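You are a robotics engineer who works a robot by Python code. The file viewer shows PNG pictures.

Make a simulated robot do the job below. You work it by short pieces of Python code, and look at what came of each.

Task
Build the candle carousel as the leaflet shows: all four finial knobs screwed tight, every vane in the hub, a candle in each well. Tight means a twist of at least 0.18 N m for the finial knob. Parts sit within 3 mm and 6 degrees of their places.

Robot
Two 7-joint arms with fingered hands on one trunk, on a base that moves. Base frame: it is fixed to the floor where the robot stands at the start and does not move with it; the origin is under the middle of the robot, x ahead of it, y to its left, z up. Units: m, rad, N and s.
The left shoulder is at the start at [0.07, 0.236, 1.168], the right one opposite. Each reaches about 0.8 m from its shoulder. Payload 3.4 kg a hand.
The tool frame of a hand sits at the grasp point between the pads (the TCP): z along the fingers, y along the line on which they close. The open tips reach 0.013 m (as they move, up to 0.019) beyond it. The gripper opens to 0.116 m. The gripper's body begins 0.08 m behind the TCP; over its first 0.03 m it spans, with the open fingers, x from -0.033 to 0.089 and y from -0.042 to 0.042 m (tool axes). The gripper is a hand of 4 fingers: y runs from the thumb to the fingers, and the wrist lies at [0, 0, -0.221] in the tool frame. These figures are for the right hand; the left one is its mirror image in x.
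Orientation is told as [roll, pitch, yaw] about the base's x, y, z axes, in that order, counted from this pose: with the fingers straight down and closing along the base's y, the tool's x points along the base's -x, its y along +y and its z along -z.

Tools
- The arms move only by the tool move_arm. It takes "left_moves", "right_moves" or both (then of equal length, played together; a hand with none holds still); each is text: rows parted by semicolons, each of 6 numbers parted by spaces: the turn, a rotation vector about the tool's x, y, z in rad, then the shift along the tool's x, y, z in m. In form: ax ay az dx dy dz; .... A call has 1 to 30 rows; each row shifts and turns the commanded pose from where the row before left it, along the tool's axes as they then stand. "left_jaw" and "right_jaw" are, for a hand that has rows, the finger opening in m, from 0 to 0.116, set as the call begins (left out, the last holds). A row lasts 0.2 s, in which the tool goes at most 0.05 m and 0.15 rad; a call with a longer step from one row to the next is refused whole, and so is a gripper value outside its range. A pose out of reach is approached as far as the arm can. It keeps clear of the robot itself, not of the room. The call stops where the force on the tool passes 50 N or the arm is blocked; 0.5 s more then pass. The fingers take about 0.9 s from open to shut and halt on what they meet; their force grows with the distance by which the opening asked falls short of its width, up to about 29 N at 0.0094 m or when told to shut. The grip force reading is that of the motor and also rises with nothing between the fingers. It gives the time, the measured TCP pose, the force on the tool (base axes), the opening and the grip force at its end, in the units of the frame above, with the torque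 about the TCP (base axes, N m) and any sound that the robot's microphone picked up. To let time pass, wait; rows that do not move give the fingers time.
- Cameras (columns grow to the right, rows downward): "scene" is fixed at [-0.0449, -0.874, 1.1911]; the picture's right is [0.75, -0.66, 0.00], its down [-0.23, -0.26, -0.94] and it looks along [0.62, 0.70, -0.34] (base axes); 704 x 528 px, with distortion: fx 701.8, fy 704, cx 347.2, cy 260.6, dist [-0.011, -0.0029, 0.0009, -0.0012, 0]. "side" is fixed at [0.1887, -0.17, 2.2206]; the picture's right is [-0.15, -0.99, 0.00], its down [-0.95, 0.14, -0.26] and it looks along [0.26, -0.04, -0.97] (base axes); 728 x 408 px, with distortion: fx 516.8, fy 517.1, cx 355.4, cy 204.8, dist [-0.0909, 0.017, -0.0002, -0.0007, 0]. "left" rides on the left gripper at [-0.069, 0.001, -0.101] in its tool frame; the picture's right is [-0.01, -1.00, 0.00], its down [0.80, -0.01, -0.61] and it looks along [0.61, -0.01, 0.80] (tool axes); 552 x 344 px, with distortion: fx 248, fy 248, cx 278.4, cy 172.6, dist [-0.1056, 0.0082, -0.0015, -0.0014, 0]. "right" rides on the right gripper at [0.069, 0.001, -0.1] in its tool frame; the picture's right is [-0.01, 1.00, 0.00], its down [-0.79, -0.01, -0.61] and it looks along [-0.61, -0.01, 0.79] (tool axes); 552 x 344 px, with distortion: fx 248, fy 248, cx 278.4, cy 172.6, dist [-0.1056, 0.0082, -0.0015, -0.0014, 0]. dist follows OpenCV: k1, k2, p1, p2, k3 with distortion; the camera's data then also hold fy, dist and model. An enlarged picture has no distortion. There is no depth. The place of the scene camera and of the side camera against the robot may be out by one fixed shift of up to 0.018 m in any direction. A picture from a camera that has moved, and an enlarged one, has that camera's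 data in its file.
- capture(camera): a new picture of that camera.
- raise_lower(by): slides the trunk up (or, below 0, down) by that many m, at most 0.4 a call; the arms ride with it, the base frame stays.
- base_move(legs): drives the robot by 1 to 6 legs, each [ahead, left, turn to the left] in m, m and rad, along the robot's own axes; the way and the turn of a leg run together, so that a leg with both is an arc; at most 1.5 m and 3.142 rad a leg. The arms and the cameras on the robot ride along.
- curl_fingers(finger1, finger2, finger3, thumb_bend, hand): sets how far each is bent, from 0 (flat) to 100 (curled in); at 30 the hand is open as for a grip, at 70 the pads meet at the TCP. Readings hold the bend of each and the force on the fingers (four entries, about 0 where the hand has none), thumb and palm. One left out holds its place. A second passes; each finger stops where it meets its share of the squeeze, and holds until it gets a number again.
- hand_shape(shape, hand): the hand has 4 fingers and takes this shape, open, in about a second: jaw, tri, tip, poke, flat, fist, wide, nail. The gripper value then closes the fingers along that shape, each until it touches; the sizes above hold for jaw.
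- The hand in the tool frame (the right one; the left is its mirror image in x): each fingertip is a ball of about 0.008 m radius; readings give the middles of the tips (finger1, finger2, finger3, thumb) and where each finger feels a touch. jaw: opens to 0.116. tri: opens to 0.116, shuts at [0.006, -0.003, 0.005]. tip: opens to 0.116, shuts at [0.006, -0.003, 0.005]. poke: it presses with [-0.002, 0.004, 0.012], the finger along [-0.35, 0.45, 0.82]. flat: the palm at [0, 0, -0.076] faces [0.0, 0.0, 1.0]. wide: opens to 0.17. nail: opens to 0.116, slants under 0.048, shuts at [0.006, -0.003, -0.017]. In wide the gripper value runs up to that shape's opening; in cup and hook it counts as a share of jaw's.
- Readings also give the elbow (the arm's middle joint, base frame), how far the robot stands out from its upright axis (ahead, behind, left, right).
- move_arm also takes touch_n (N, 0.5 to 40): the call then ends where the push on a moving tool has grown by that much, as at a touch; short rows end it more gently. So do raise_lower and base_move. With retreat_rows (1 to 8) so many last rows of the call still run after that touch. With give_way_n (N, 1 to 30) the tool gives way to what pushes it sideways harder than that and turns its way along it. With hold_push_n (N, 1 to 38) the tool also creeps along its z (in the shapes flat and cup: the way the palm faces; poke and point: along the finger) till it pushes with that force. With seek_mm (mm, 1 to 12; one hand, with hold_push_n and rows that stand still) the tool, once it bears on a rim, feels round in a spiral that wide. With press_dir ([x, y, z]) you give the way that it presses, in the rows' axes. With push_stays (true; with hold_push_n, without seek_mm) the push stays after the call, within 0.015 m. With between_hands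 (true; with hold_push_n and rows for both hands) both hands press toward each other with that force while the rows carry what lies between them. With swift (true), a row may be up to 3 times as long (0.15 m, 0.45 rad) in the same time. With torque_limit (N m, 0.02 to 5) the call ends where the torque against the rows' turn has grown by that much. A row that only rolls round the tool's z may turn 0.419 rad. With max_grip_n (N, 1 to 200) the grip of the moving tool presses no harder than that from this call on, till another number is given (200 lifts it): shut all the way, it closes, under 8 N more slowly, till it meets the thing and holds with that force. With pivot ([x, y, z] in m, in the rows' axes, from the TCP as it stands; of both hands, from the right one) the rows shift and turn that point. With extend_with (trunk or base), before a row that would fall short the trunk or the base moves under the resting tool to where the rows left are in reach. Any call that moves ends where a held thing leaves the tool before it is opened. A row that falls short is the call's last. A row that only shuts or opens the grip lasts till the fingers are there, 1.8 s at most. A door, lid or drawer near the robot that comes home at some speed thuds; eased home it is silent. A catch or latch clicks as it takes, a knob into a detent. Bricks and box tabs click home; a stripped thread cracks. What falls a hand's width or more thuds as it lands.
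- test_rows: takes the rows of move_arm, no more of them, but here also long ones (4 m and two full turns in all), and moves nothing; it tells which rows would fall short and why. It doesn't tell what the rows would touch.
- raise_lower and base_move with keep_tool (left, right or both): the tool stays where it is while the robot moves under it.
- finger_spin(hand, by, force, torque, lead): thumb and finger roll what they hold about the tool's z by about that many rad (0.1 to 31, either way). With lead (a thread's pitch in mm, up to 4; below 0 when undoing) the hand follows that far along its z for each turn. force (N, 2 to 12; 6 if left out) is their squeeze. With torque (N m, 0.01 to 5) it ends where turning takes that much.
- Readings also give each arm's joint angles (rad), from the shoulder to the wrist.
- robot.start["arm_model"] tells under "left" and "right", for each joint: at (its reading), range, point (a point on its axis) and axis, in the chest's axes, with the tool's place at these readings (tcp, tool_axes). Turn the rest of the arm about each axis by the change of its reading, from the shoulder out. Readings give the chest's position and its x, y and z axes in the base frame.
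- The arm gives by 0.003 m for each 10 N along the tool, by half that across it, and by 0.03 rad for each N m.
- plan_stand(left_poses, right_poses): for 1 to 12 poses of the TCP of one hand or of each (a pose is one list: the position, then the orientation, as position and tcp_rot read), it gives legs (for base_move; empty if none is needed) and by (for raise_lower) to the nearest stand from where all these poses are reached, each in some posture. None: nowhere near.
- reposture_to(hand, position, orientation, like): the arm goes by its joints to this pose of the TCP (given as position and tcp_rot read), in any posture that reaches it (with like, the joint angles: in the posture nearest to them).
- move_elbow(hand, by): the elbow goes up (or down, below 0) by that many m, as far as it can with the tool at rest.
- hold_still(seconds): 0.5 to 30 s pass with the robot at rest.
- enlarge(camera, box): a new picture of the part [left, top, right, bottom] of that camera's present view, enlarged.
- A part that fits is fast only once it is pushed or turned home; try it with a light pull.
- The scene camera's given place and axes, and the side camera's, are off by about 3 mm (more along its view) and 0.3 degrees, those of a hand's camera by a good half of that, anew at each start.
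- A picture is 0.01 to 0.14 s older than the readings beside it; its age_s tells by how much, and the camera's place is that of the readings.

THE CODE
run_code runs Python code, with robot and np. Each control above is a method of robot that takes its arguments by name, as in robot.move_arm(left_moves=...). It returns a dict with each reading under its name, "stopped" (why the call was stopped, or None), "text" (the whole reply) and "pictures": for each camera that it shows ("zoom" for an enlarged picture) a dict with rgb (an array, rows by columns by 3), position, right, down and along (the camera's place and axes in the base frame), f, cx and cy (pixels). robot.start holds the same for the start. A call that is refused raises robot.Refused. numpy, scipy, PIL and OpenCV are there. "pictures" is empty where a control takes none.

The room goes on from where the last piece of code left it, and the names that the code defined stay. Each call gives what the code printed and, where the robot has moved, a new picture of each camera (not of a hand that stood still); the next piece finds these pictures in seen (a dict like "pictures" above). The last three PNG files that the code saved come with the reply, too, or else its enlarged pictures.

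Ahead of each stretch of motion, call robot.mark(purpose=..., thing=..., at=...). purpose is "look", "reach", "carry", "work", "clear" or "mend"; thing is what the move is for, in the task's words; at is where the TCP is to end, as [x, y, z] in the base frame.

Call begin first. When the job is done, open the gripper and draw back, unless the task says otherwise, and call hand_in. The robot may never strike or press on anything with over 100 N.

Request:
begin()

```text
The code runs in /workdir/runs/start0.
clock: 0.0
left_position: [0.499, -0.0004, 1.0598]
left_tcp_rot: [0.001, 0.001, 0.0]
left_wrist_force: [0.3, -0.6, 0.3]
left_moment: [0.01, -0.04, -0.01]
left_grip_width: 0.1161
left_grasp_force: 0.1
left_shape: jaw
left_bend: [30.0, 30.0, 30.0, 30.0]
left_finger forces: [0.1, 0.0, 0.0, 0.0, 0.0, 0.1]
left_fingertips: [[-0.0193, 0.0657, 0.005], [0.0186, 0.0657, 0.0056], [0.0194, -0.0659, 0.0051], [-0.0196, -0.0668, 0.0054]]
left_joint angles: [1.658, 0.155, -1.319, 1.264, -1.567, 1.848, -0.452]
left_elbow: [0.345, 0.2517, 1.1986]
right_position: [0.2829, -0.3815, 1.0598]
right_tcp_rot: [0.001, 0.003, 0.002]
right_wrist_force: [-0.5, -0.8, 1.1]
right_moment: [0.01, 0.0, -0.01]
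right_grip_width: 0.1158
right_grasp_force: 0.1
right_shape: jaw
right_bend: [30.0, 30.0, 30.0, 30.0]
right_finger forces: [0.0, 0.0, 0.1, 0.1, 0.0, 0.0]
right_fingertips: [[0.0193, 0.0665, 0.0049], [-0.0196, 0.0664, 0.0059], [-0.0187, -0.0657, 0.0049], [0.0189, -0.0663, 0.0045]]
right_joint angles: [0.78, 2.149, -0.531, 2.34, -1.058, 1.518, 1.963]
right_elbow: [-0.0088, -0.4758, 1.2816]
trunk travel left (down, up): [-0.675, 0.265]
robot x, y, heading: [-0.0006, 0.0008, 0.001]
stands out: [0.594, 0.263, 0.32, 0.549]
chest position: [0.0019, -0.0002, 1.1692]
chest axes: [[1.0, 0.0, -0.0021], [0.0, 1.0, 0.0014], [0.0021, -0.0014, 1.0]]
at 0 s; pictures: scene, right, left, side
```

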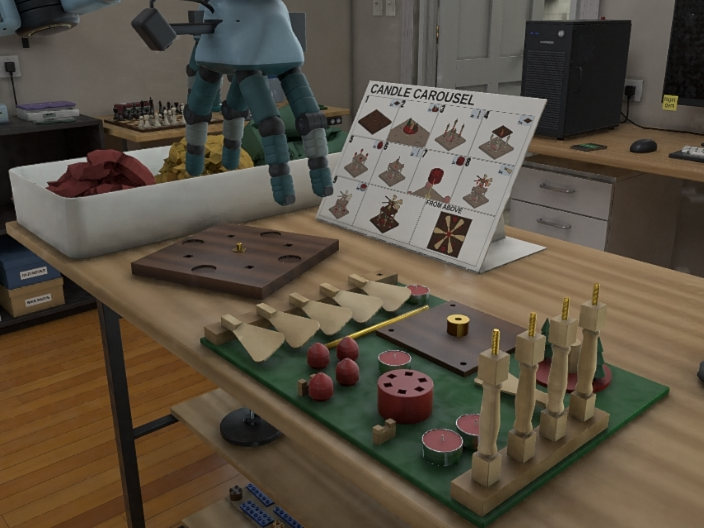

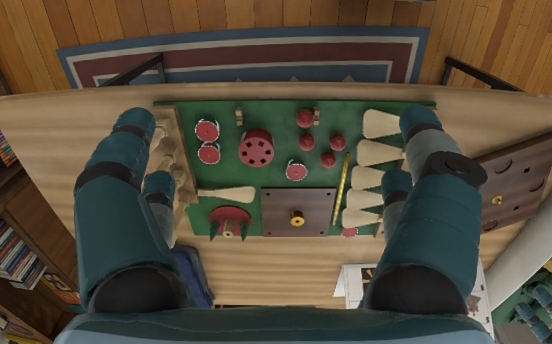

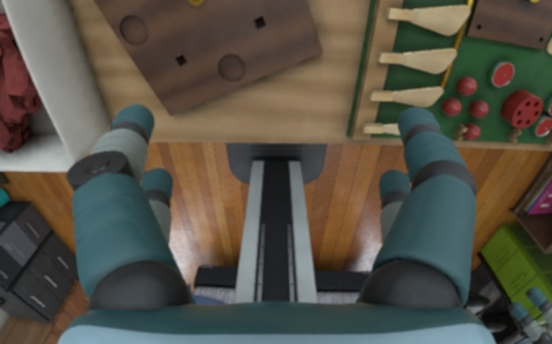

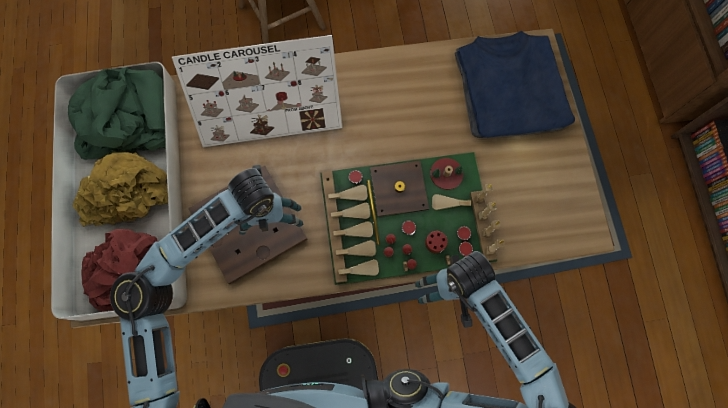

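```python
from PIL import Image
import cv2, json
print(robot.start.keys())
print(robot.start['arm_model'])
def zoom(cam, box, name):
    r = robot.enlarge(camera=cam, box=box)
    p = r['pictures']['zoom']
    Image.fromarray(p['rgb']).save(name)
    return p
z1=zoom('scene',[310,70,550,280],'z1.png')
print({k:v for k,v in z1.items() if k!='rgb'}, z1['rgb'].shape)
z2=zoom('side',[165,30,350,150],'z2.png')
```

```text
dict_keys(['stopped', 'text', 'clock', 'left_position', 'left_tcp_rot', 'left_wrist_force', 'left_moment', 'left_grip_width', 'left_grasp_force', 'left_shape', 'left_bend', 'left_finger forces', 'left_fingertips', 'left_joint angles', 'left_elbow', 'right_position', 'right_tcp_rot', 'right_wrist_force', 'right_moment', 'right_grip_width', 'right_grasp_force', 'right_shape', 'right_bend', 'right_finger forces', 'right_fingertips', 'right_joint angles', 'right_elbow', 'trunk travel left (down, up)', 'robot x, y, heading', 'stands out', 'chest position', 'chest axes', 'pictures', 'arm_model'])
{'left': {'at': [1.65824, 0.15551, -1.31999, 1.26362, -1.568, 1.84761, -0.45152], 'range': [[-1.15192, 2.96706], [-0.40143, 2.56563], [-2.56563, 2.56563], [0.03491, 2.51327], [-2.86234, 2.86234], [-2.00713, 2.00713], [-3.00197, 3.00197]], 'point': [[0.0676, 0.1708, 0.0], [0.0676, 0.2377, -0.0001], [0.1483, 0.2504, 0.0071], [0.3403, 0.2527, 0.0315], [0.4068, 0.1812, 0.0585], [0.4933, 0.0027, 0.1155], [0.4934, 0.0026, 0.0605]], 'axis': [[0.0, -1.0, 0.0014], [-0.0893, 0.0014, 0.996], [-0.984, -0.155, -0.088], [0.1248, -0.2466, -0.961], [-0.4189, 0.865, -0.2764], [0.8998, 0.4364, 0.0021], [-0.0032, 0.0019, 1.0]], 'slides': [False, False, False, False, False, False, False], 'tcp': [0.494, 0.0023, -0.1059], 'tool_axes': [[-1.0, 0.0, -0.0032], [0.0, 1.0, -0.0019], [0.0032, -0.0019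, -1.0]]}, 'right': {'at': [0.78051, 2.14937, -0.53128, 2.34049, -1.05732, 1.51913, 1.96437], 'range': [[-1.15192, 2.96706], [-0.40143, 2.56563], [-2.56563, 2.56563], [0.03491, 2.51327], [-2.86234, 2.86234], [-2.00713, 2.00713], [-3.00197, 3.00197]], 'point': [[0.0676, -0.1676, 0.0005], [0.0676, -0.2345, 0.0006], [0.0359, -0.3031, 0.0325], [-0.0118, -0.4712, 0.1157], [0.088, -0.4567, 0.125], [0.2783, -0.3775, 0.1148], [0.2785, -0.3777, 0.0598]], 'axis': [[0.0, -1.0, 0.0014], [-0.709, -0.001, -0.7052], [-0.3856, -0.8367, 0.3889], [-0.1498, 0.4726, 0.8684], [0.9221, 0.3836, -0.0498], [-0.3843, 0.9232, -0.003], [0.0029, -0.0021, -1.0]], 'slides': [False, False, False, False, False, False, False], 'tcp': [0.279, -0.378, -0.1066], 'tool_axes': [[-1.0, -0.0009, -0.0029], [-0.0009, 1.0, -0.0021], [0.0029, -0.0021, -1.0]]}}
{'position': array([-0.0449, -0.874 ,  1.1911]), 'right': array([ 0.7502, -0.6612,  0.    ]), 'down': array([-0.226 , -0.2565, -0.9398]), 'along': array([ 0.6214,  0.705 , -0.3419]), 'f': 1753.8, 'cx': 144.1, 'cy': 476.5, 'age_s': 0.036} (525, 704, 3)
at 0 s; pictures: z1.png, z2.png
```

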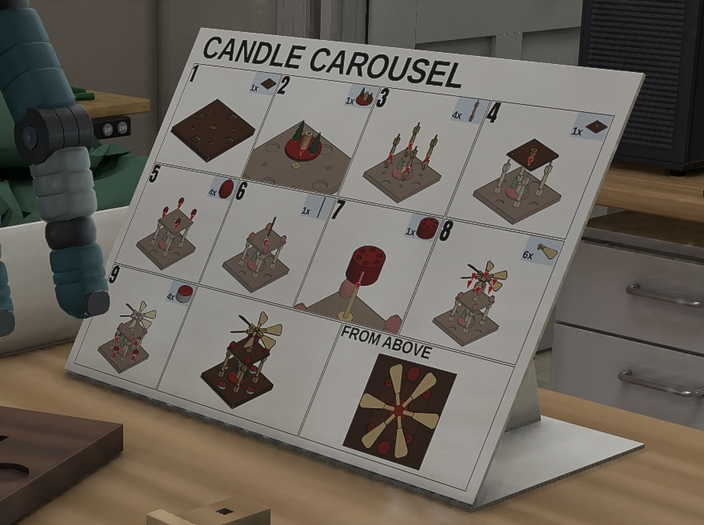

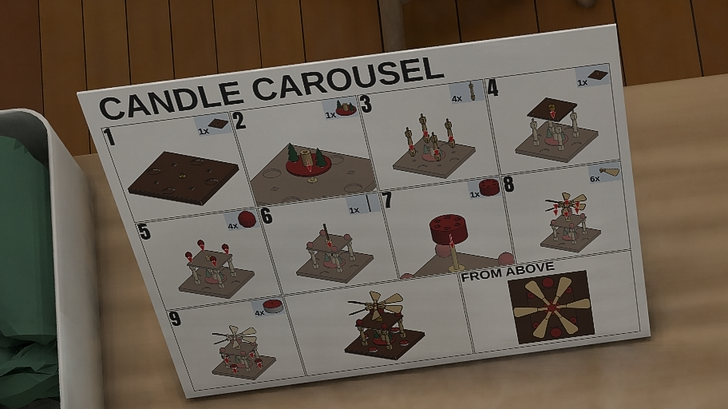

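```python
z=zoom('scene',[345,90,455,170],'z1.png')
z=zoom('scene',[430,100,540,180],'z2.png')
z=zoom('scene',[335,135,445,215],'z3.png')
```

```text
at 0 s; pictures: z1.png, z2.png, z3.png
```

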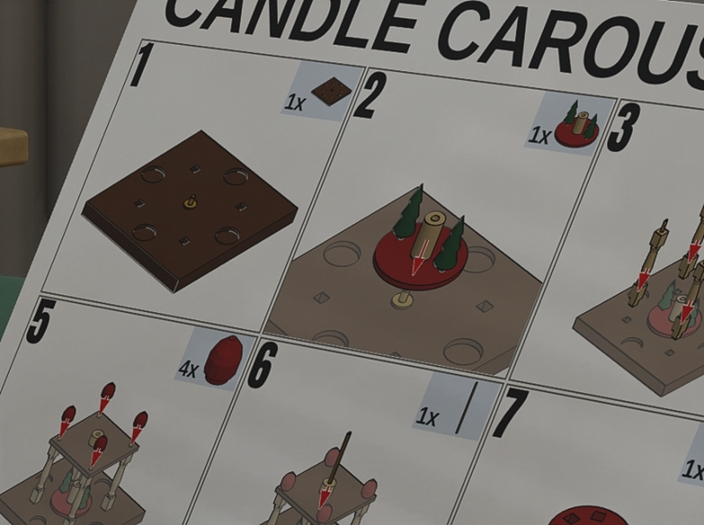

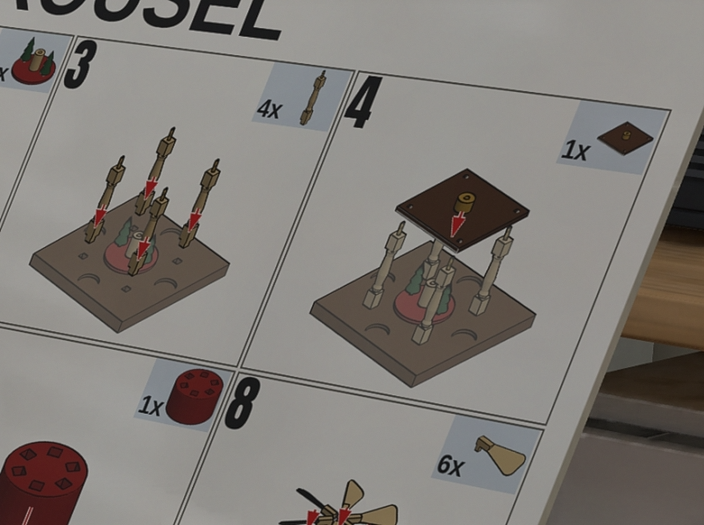

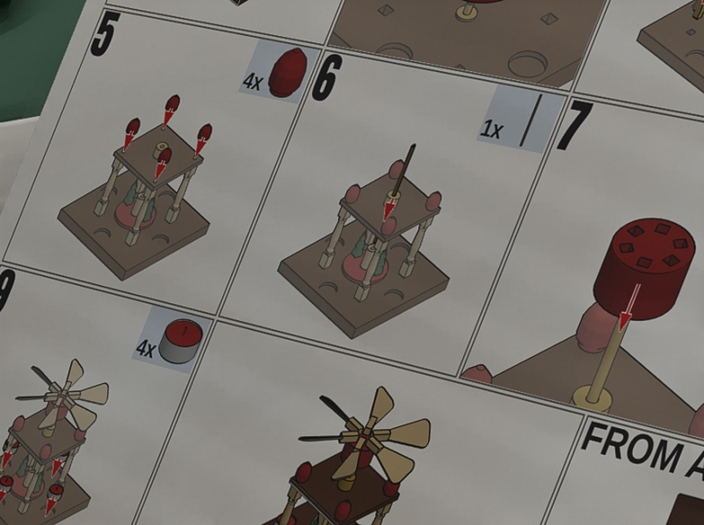

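```python
z=zoom('scene',[410,150,520,230],'z1.png')
z=zoom('scene',[315,175,425,255],'z2.png')
z=zoom('scene',[400,190,510,270],'z3.png')
```

```text
at 0 s; pictures: z1.png, z2.png, z3.png
```

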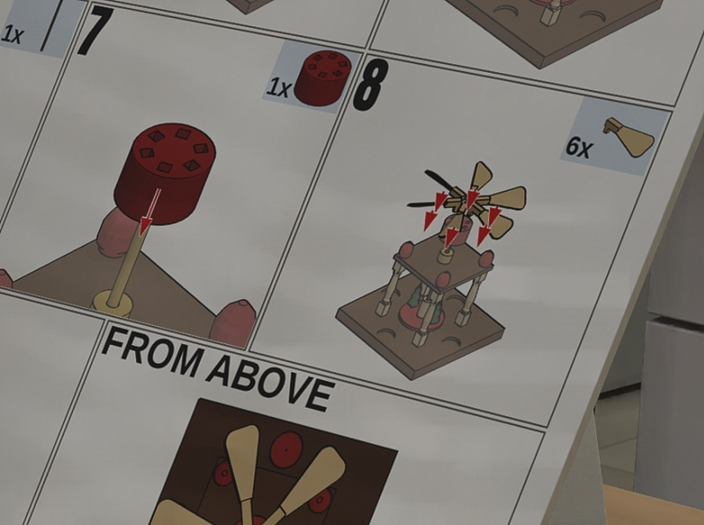

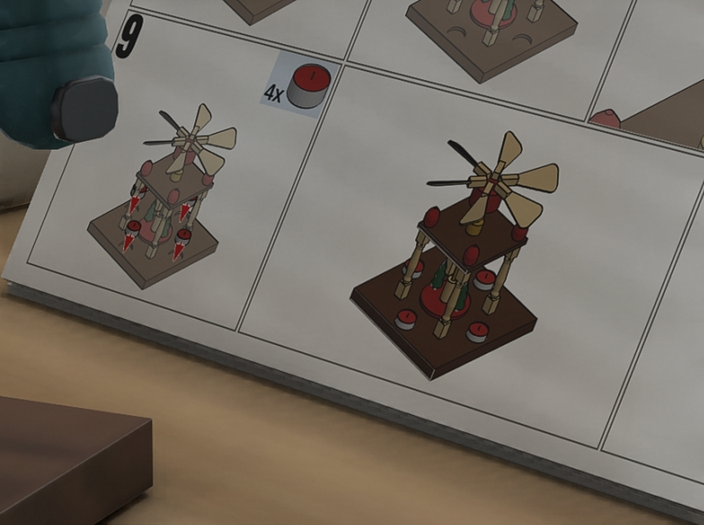

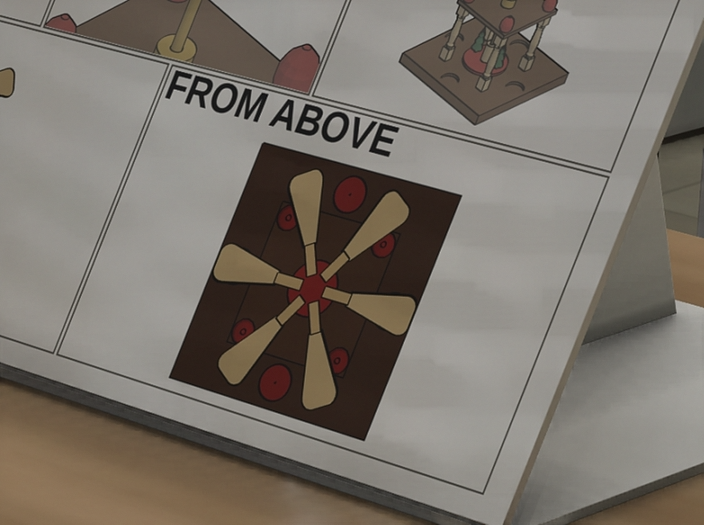

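```python
z=zoom('scene',[190,260,430,420],'z1.png')
z=zoom('scene',[430,270,680,528],'z2.png')
z=zoom('scene',[120,200,360,320],'z3.png')
```

```text
at 0 s; pictures: z1.png, z2.png, z3.png
```

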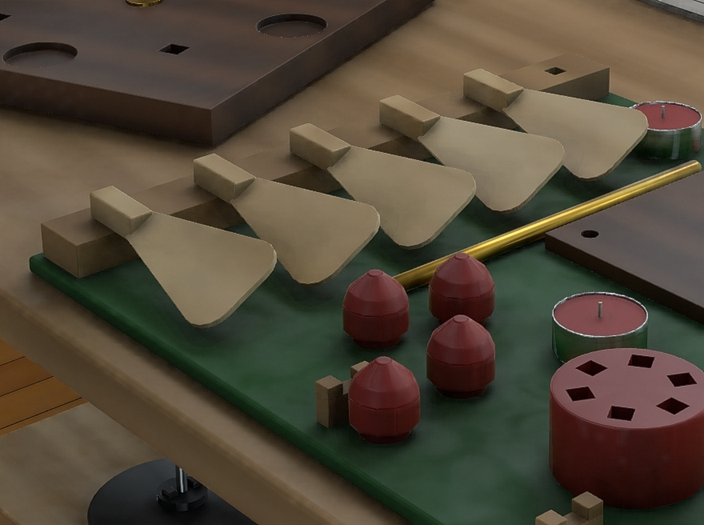

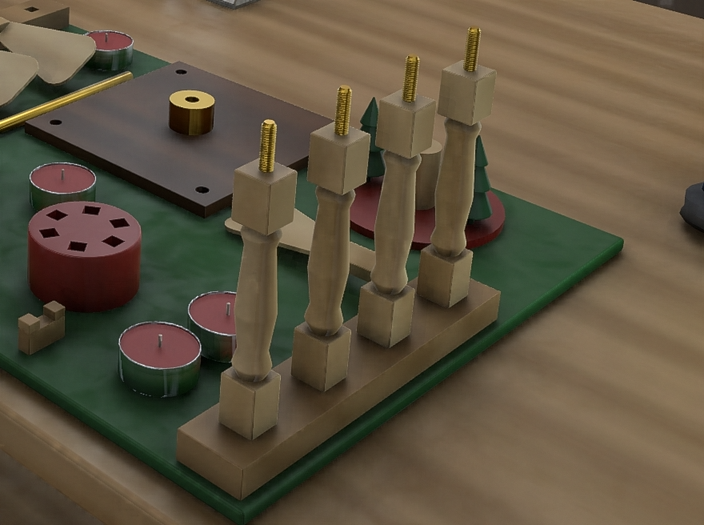

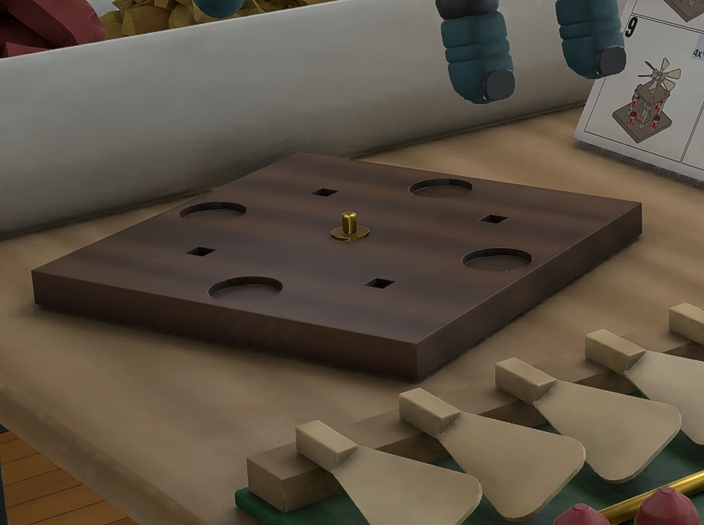

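```python
z=zoom('side',[310,145,520,295],'z1.png')
z=zoom('right',[140,90,400,250],'z2.png')
z=zoom('left',[80,0,552,170],'z3.png')
```

```text
at 0 s; pictures: z1.png, z2.png, z3.png
```

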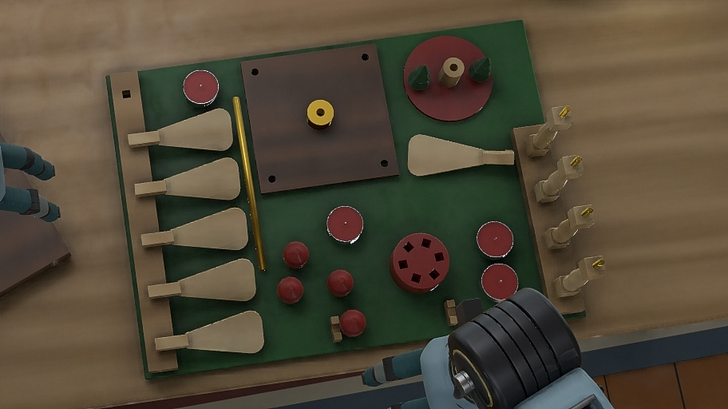

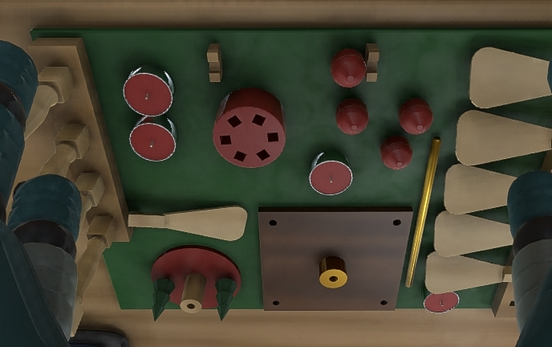

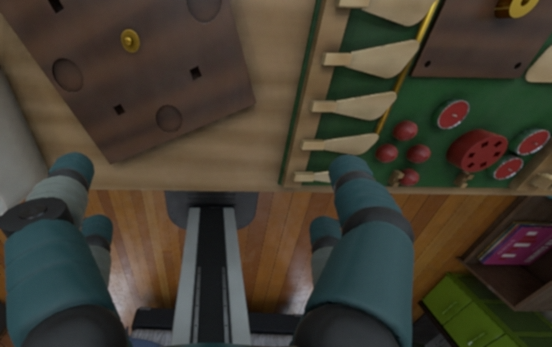

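```python
from scipy.spatial.transform import Rotation as Rot
from scipy.optimize import least_squares
np.set_printoptions(precision=4, suppress=True, linewidth=150)
S0=robot.start['pictures']
for k,v in S0.items(): print(k,{a:b for a,b in v.items() if a!='rgb'})
Z={}
def zoom(cam, box, name, key=None, scale=1):
    r = robot.enlarge(camera=cam, box=[int(b) for b in box])
    p = r['pictures']['zoom']
    if name:
        im=Image.fromarray(p['rgb'])
        if scale!=1: im=im.resize((int(im.width*scale),int(im.height*scale)),Image.BICUBIC)
        im.save(name)
    if key: Z[key]=p
    return p
z=zoom('scene',[460,330,620,450],'z1.png','sA')
z=zoom('side',[415,150,515,225],'z2.png','tA')
z=zoom('right',[180,175,280,250],'z3.png','rA')
```

```text
scene {'position': array([-0.0449, -0.874 ,  1.1911]), 'right': array([ 0.7502, -0.6612,  0.    ]), 'down': array([-0.226 , -0.2565, -0.9398]), 'along': array([ 0.6214,  0.705 , -0.3419]), 'f': 701.8, 'cx': 347.2, 'cy': 260.6, 'fy': 704.0, 'dist': array([-0.011 , -0.0029,  0.0009, -0.0012,  0.    ]), 'model': 'radial', 'age_s': 0.036}
right {'position': array([ 0.2141, -0.3804,  1.1596]), 'right': array([0.0068, 1.    , 0.0004]), 'down': array([ 0.7948, -0.0056,  0.6069]), 'along': array([ 0.6069, -0.0039, -0.7948]), 'f': 248.0, 'cx': 278.4, 'cy': 172.6, 'fy': 248.0, 'dist': array([-0.1056,  0.0082, -0.0015, -0.0014,  0.    ]), 'model': 'radial', 'age_s': 0.044}
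left {'position': array([ 0.5675, -0.0004,  1.1605]), 'right': array([ 0.0098, -1.    , -0.0019]), 'down': array([-0.7945, -0.0089,  0.6072]), 'along': array([-0.6072, -0.0044, -0.7945]), 'f': 248.0, 'cx': 278.4, 'cy': 172.6, 'fy': 248.0, 'dist': array([-0.1056,  0.0082, -0.0015, -0.0014,  0.    ]), 'model': 'radial', 'age_s': 0.046}
side {'position': array([ 0.1887, -0.17  ,  2.2206]), 'right': array([-0.147 , -0.9891,  0.    ]), 'down': array([-0.9549,  0.1419, -0.2609]), 'along': array([ 0.258 , -0.0384, -0.9654]), 'f': 516.8, 'cx': 355.4, 'cy': 204.8, 'fy': 517.1, 'dist': array([-0.0909,  0.017 , -0.0002, -0.0007,  0.    ]), 'model': 'radial', 'age_s': 0.04}
at 0 s; pictures: z1.png, z2.png, z3.png
```

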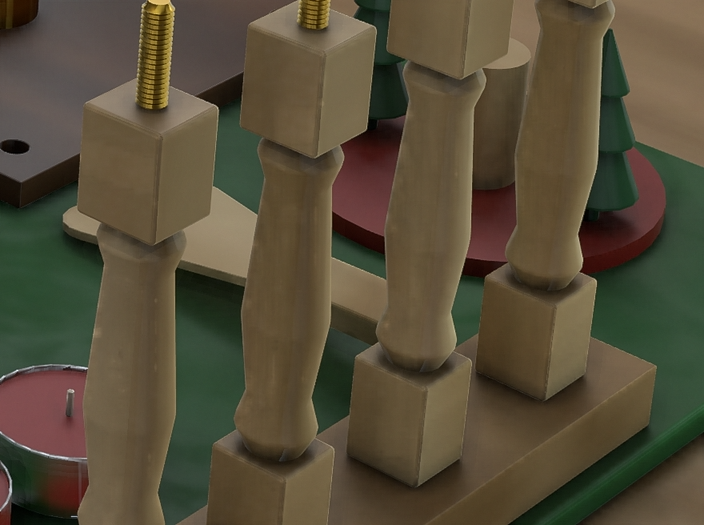

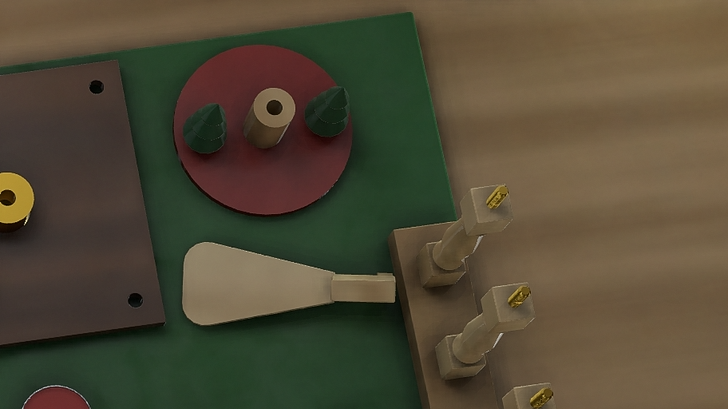

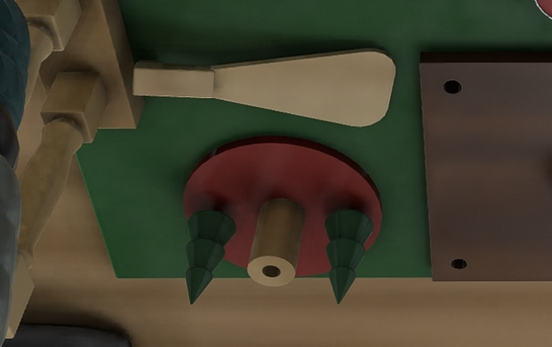

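```python
import time
SZ={'scene':(704,528),'side':(728,408),'left':(552,344),'right':(552,344)}
def ray(p,uv):
    uv=np.atleast_2d(np.array(uv,float))
    if p.get('dist') is not None:
        K=np.array([[p['f'],0,p['cx']],[0,p.get('fy',p['f']),p['cy']],[0,0,1]])
        n=cv2.undistortPointsIter(uv.reshape(-1,1,2),K,np.array(p['dist']),None,None,(3,50,1e-9)).reshape(-1,2)
    else:
        n=(uv-[p['cx'],p['cy']])/p['f']
    d=n[:,:1]*p['right']+n[:,1:]*p['down']+p['along']
    return d/np.linalg.norm(d,axis=1,keepdims=True)
def proj(p,X):
    X=np.atleast_2d(np.array(X,float))-p['position']
    c=np.stack([X@p['right'],X@p['down'],X@p['along']],1)
    n=c[:,:2]/c[:,2:]
    if p.get('dist') is not None:
        k1,k2,p1,p2,k3=p['dist']; x,y=n.T; r2=x*x+y*y; g=1+k1*r2+k2*r2*r2+k3*r2**3
        n=np.stack([x*g+2*p1*x*y+p2*(r2+2*x*x), y*g+p1*(r2+2*y*y)+2*p2*x*y],1)
        return n*[p['f'],p.get('fy',p['f'])]+[p['cx'],p['cy']]
    return n*p['f']+[p['cx'],p['cy']]
def onz(p,uv,z):
    d=ray(p,uv); t=(z-p['position'][2])/d[:,2]
    r=p['position']+d*t[:,None]
    return r[0] if len(r)==1 else r
def tri(obs):
    A=np.zeros((3,3)); b=np.zeros(3)
    for p,uv in obs:
        d=ray(p,uv)[0]; M=np.eye(3)-np.outer(d,d); A+=M; b+=M@p['position']
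    X=np.linalg.solve(A,b)
    res=[np.linalg.norm(np.cross(X-p['position'],ray(p,uv)[0])) for p,uv in obs]
    return X,np.array(res)
t=time.time()
for cam,box in [('scene',[400,290,517,378]),('side',[370,150,491,218]),('right',[250,180,342,237]),('left',[150,0,242,57])]:
    p=zoom(cam,box,None); print(cam,p['rgb'].shape,p['f'],p['cx'],p['cy'],p['along'],time.time()-t)
```

```text
scene (525, 704, 3) 4193.3 -314.2 -175.2 [ 0.6214  0.705  -0.3419] 1.7993111610412598
side (409, 728, 3) 3082.3 -87.2 329.2 [ 0.258  -0.0384 -0.9654] 3.2142157554626465
right (347, 552, 3) 1468.4 169.2 -42.5 [ 0.6069 -0.0039 -0.7948] 4.3209617137908936
left (347, 552, 3) 1234.6 716.5 935.7 [-0.6072 -0.0044 -0.7945] 5.508901596069336
at 0 s; pictures: 020_zoom.png, 021_zoom.png, 022_zoom.png
```

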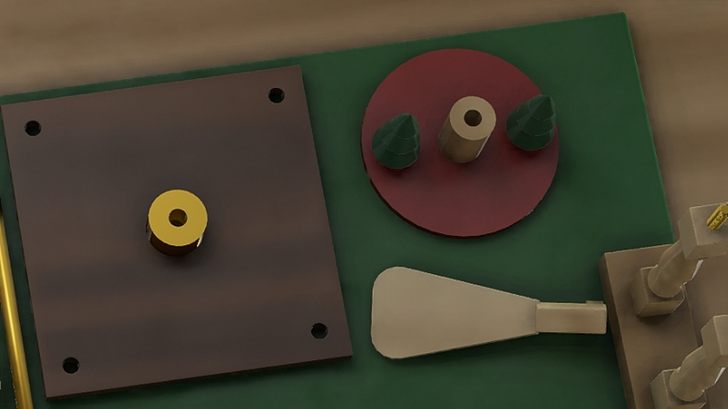

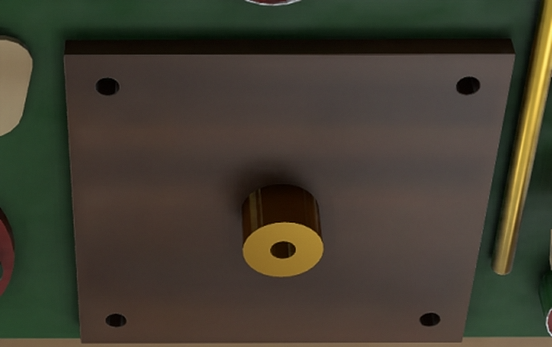

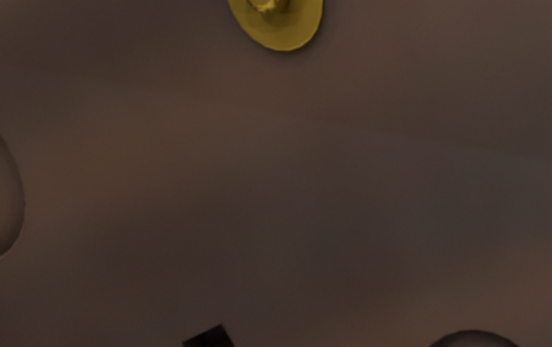

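```python
def mosaic(cam, box, mag=6, ov=6):
    W,H=SZ[cam]; bw,bh=int(W/mag)+1,int(H/mag)+1
    nx=max(1,int(np.ceil((box[2]-box[0]-ov)/(bw-ov)))); ny=max(1,int(np.ceil((box[3]-box[1]-ov)/(bh-ov))))
    xs=np.linspace(box[0],max(box[0],box[2]-bw),nx); ys=np.linspace(box[1],max(box[1],box[3]-bh),ny)
    tiles=[]
    for y in ys:
        for x in xs:
            x0=int(min(x,W-bw)); y0=int(min(y,H-bh))
            tiles.append(robot.enlarge(camera=cam,box=[x0,y0,x0+bw,y0+bh])['pictures']['zoom'])
    f={'scene':701.8,'side':516.8,'left':248,'right':248}[cam]*mag
    ex=np.array([[(0-t['cx'])/t['f'],(0-t['cy'])/t['f'],(t['rgb'].shape[1]-1-t['cx'])/t['f'],(t['rgb'].shape[0]-1-t['cy'])/t['f']] for t in tiles])
    x0,y0=ex[:,0].min(),ex[:,1].min(); x1,y1=ex[:,2].max(),ex[:,3].max()
    w,h=int((x1-x0)*f)+1,int((y1-y0)*f)+1
    cx,cy=-x0*f,-y0*f
    acc=np.zeros((h,w,3),np.float32); ws=np.zeros((h,w),np.float32)
    for t in tiles:
        s=f/t['f']; M=np.array([[s,0,cx-s*t['cx']],[0,s,cy-s*t['cy']]])
        th,tw=t['rgb'].shape[:2]
        wy=np.minimum(np.arange(th)+1,th-np.arange(th)); wx=np.minimum(np.arange(tw)+1,tw-np.arange(tw))
        wt=(np.minimum.outer(wy,wx).astype(np.float32))**2
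        a=cv2.warpAffine(t['rgb'].astype(np.float32),M,(w,h),flags=cv2.INTER_LINEAR,borderMode=cv2.BORDER_REPLICATE)
        b=cv2.warpAffine(wt,M,(w,h))
        acc+=a*b[...,None]; ws+=b
    out=(acc/np.maximum(ws,1e-6)[...,None]).clip(0,255).astype(np.uint8)
    t=tiles[0]
    return dict(rgb=out,position=t['position'],right=t['right'],down=t['down'],along=t['along'],f=f,cx=cx,cy=cy)
def save(p,name,gam=1.0):
    im=p['rgb'] if isinstance(p,dict) else p
    if gam!=1: im=(255*(im/255.)**gam).astype(np.uint8)
    Image.fromarray(im).save(name)
t=time.time()
M0={}
M0['scene']=mosaic('scene',[120,210,690,528])
M0['side']=mosaic('side',[170,145,520,300])
M0['right']=mosaic('right',[130,90,552,260])
M0['left']=mosaic('left',[70,0,552,150],mag=5)
print(time.time()-t)
for k,v in M0.items(): print(k,v['rgb'].shape); save(v,f'm0_{k}.png',0.8)
```

```text
121.98354721069336
scene (1911, 3438, 3)
side (942, 2134, 3)
right (1333, 2961, 3)
left (1059, 3044, 3)
at 0 s; pictures: none, as the robot has not moved
```

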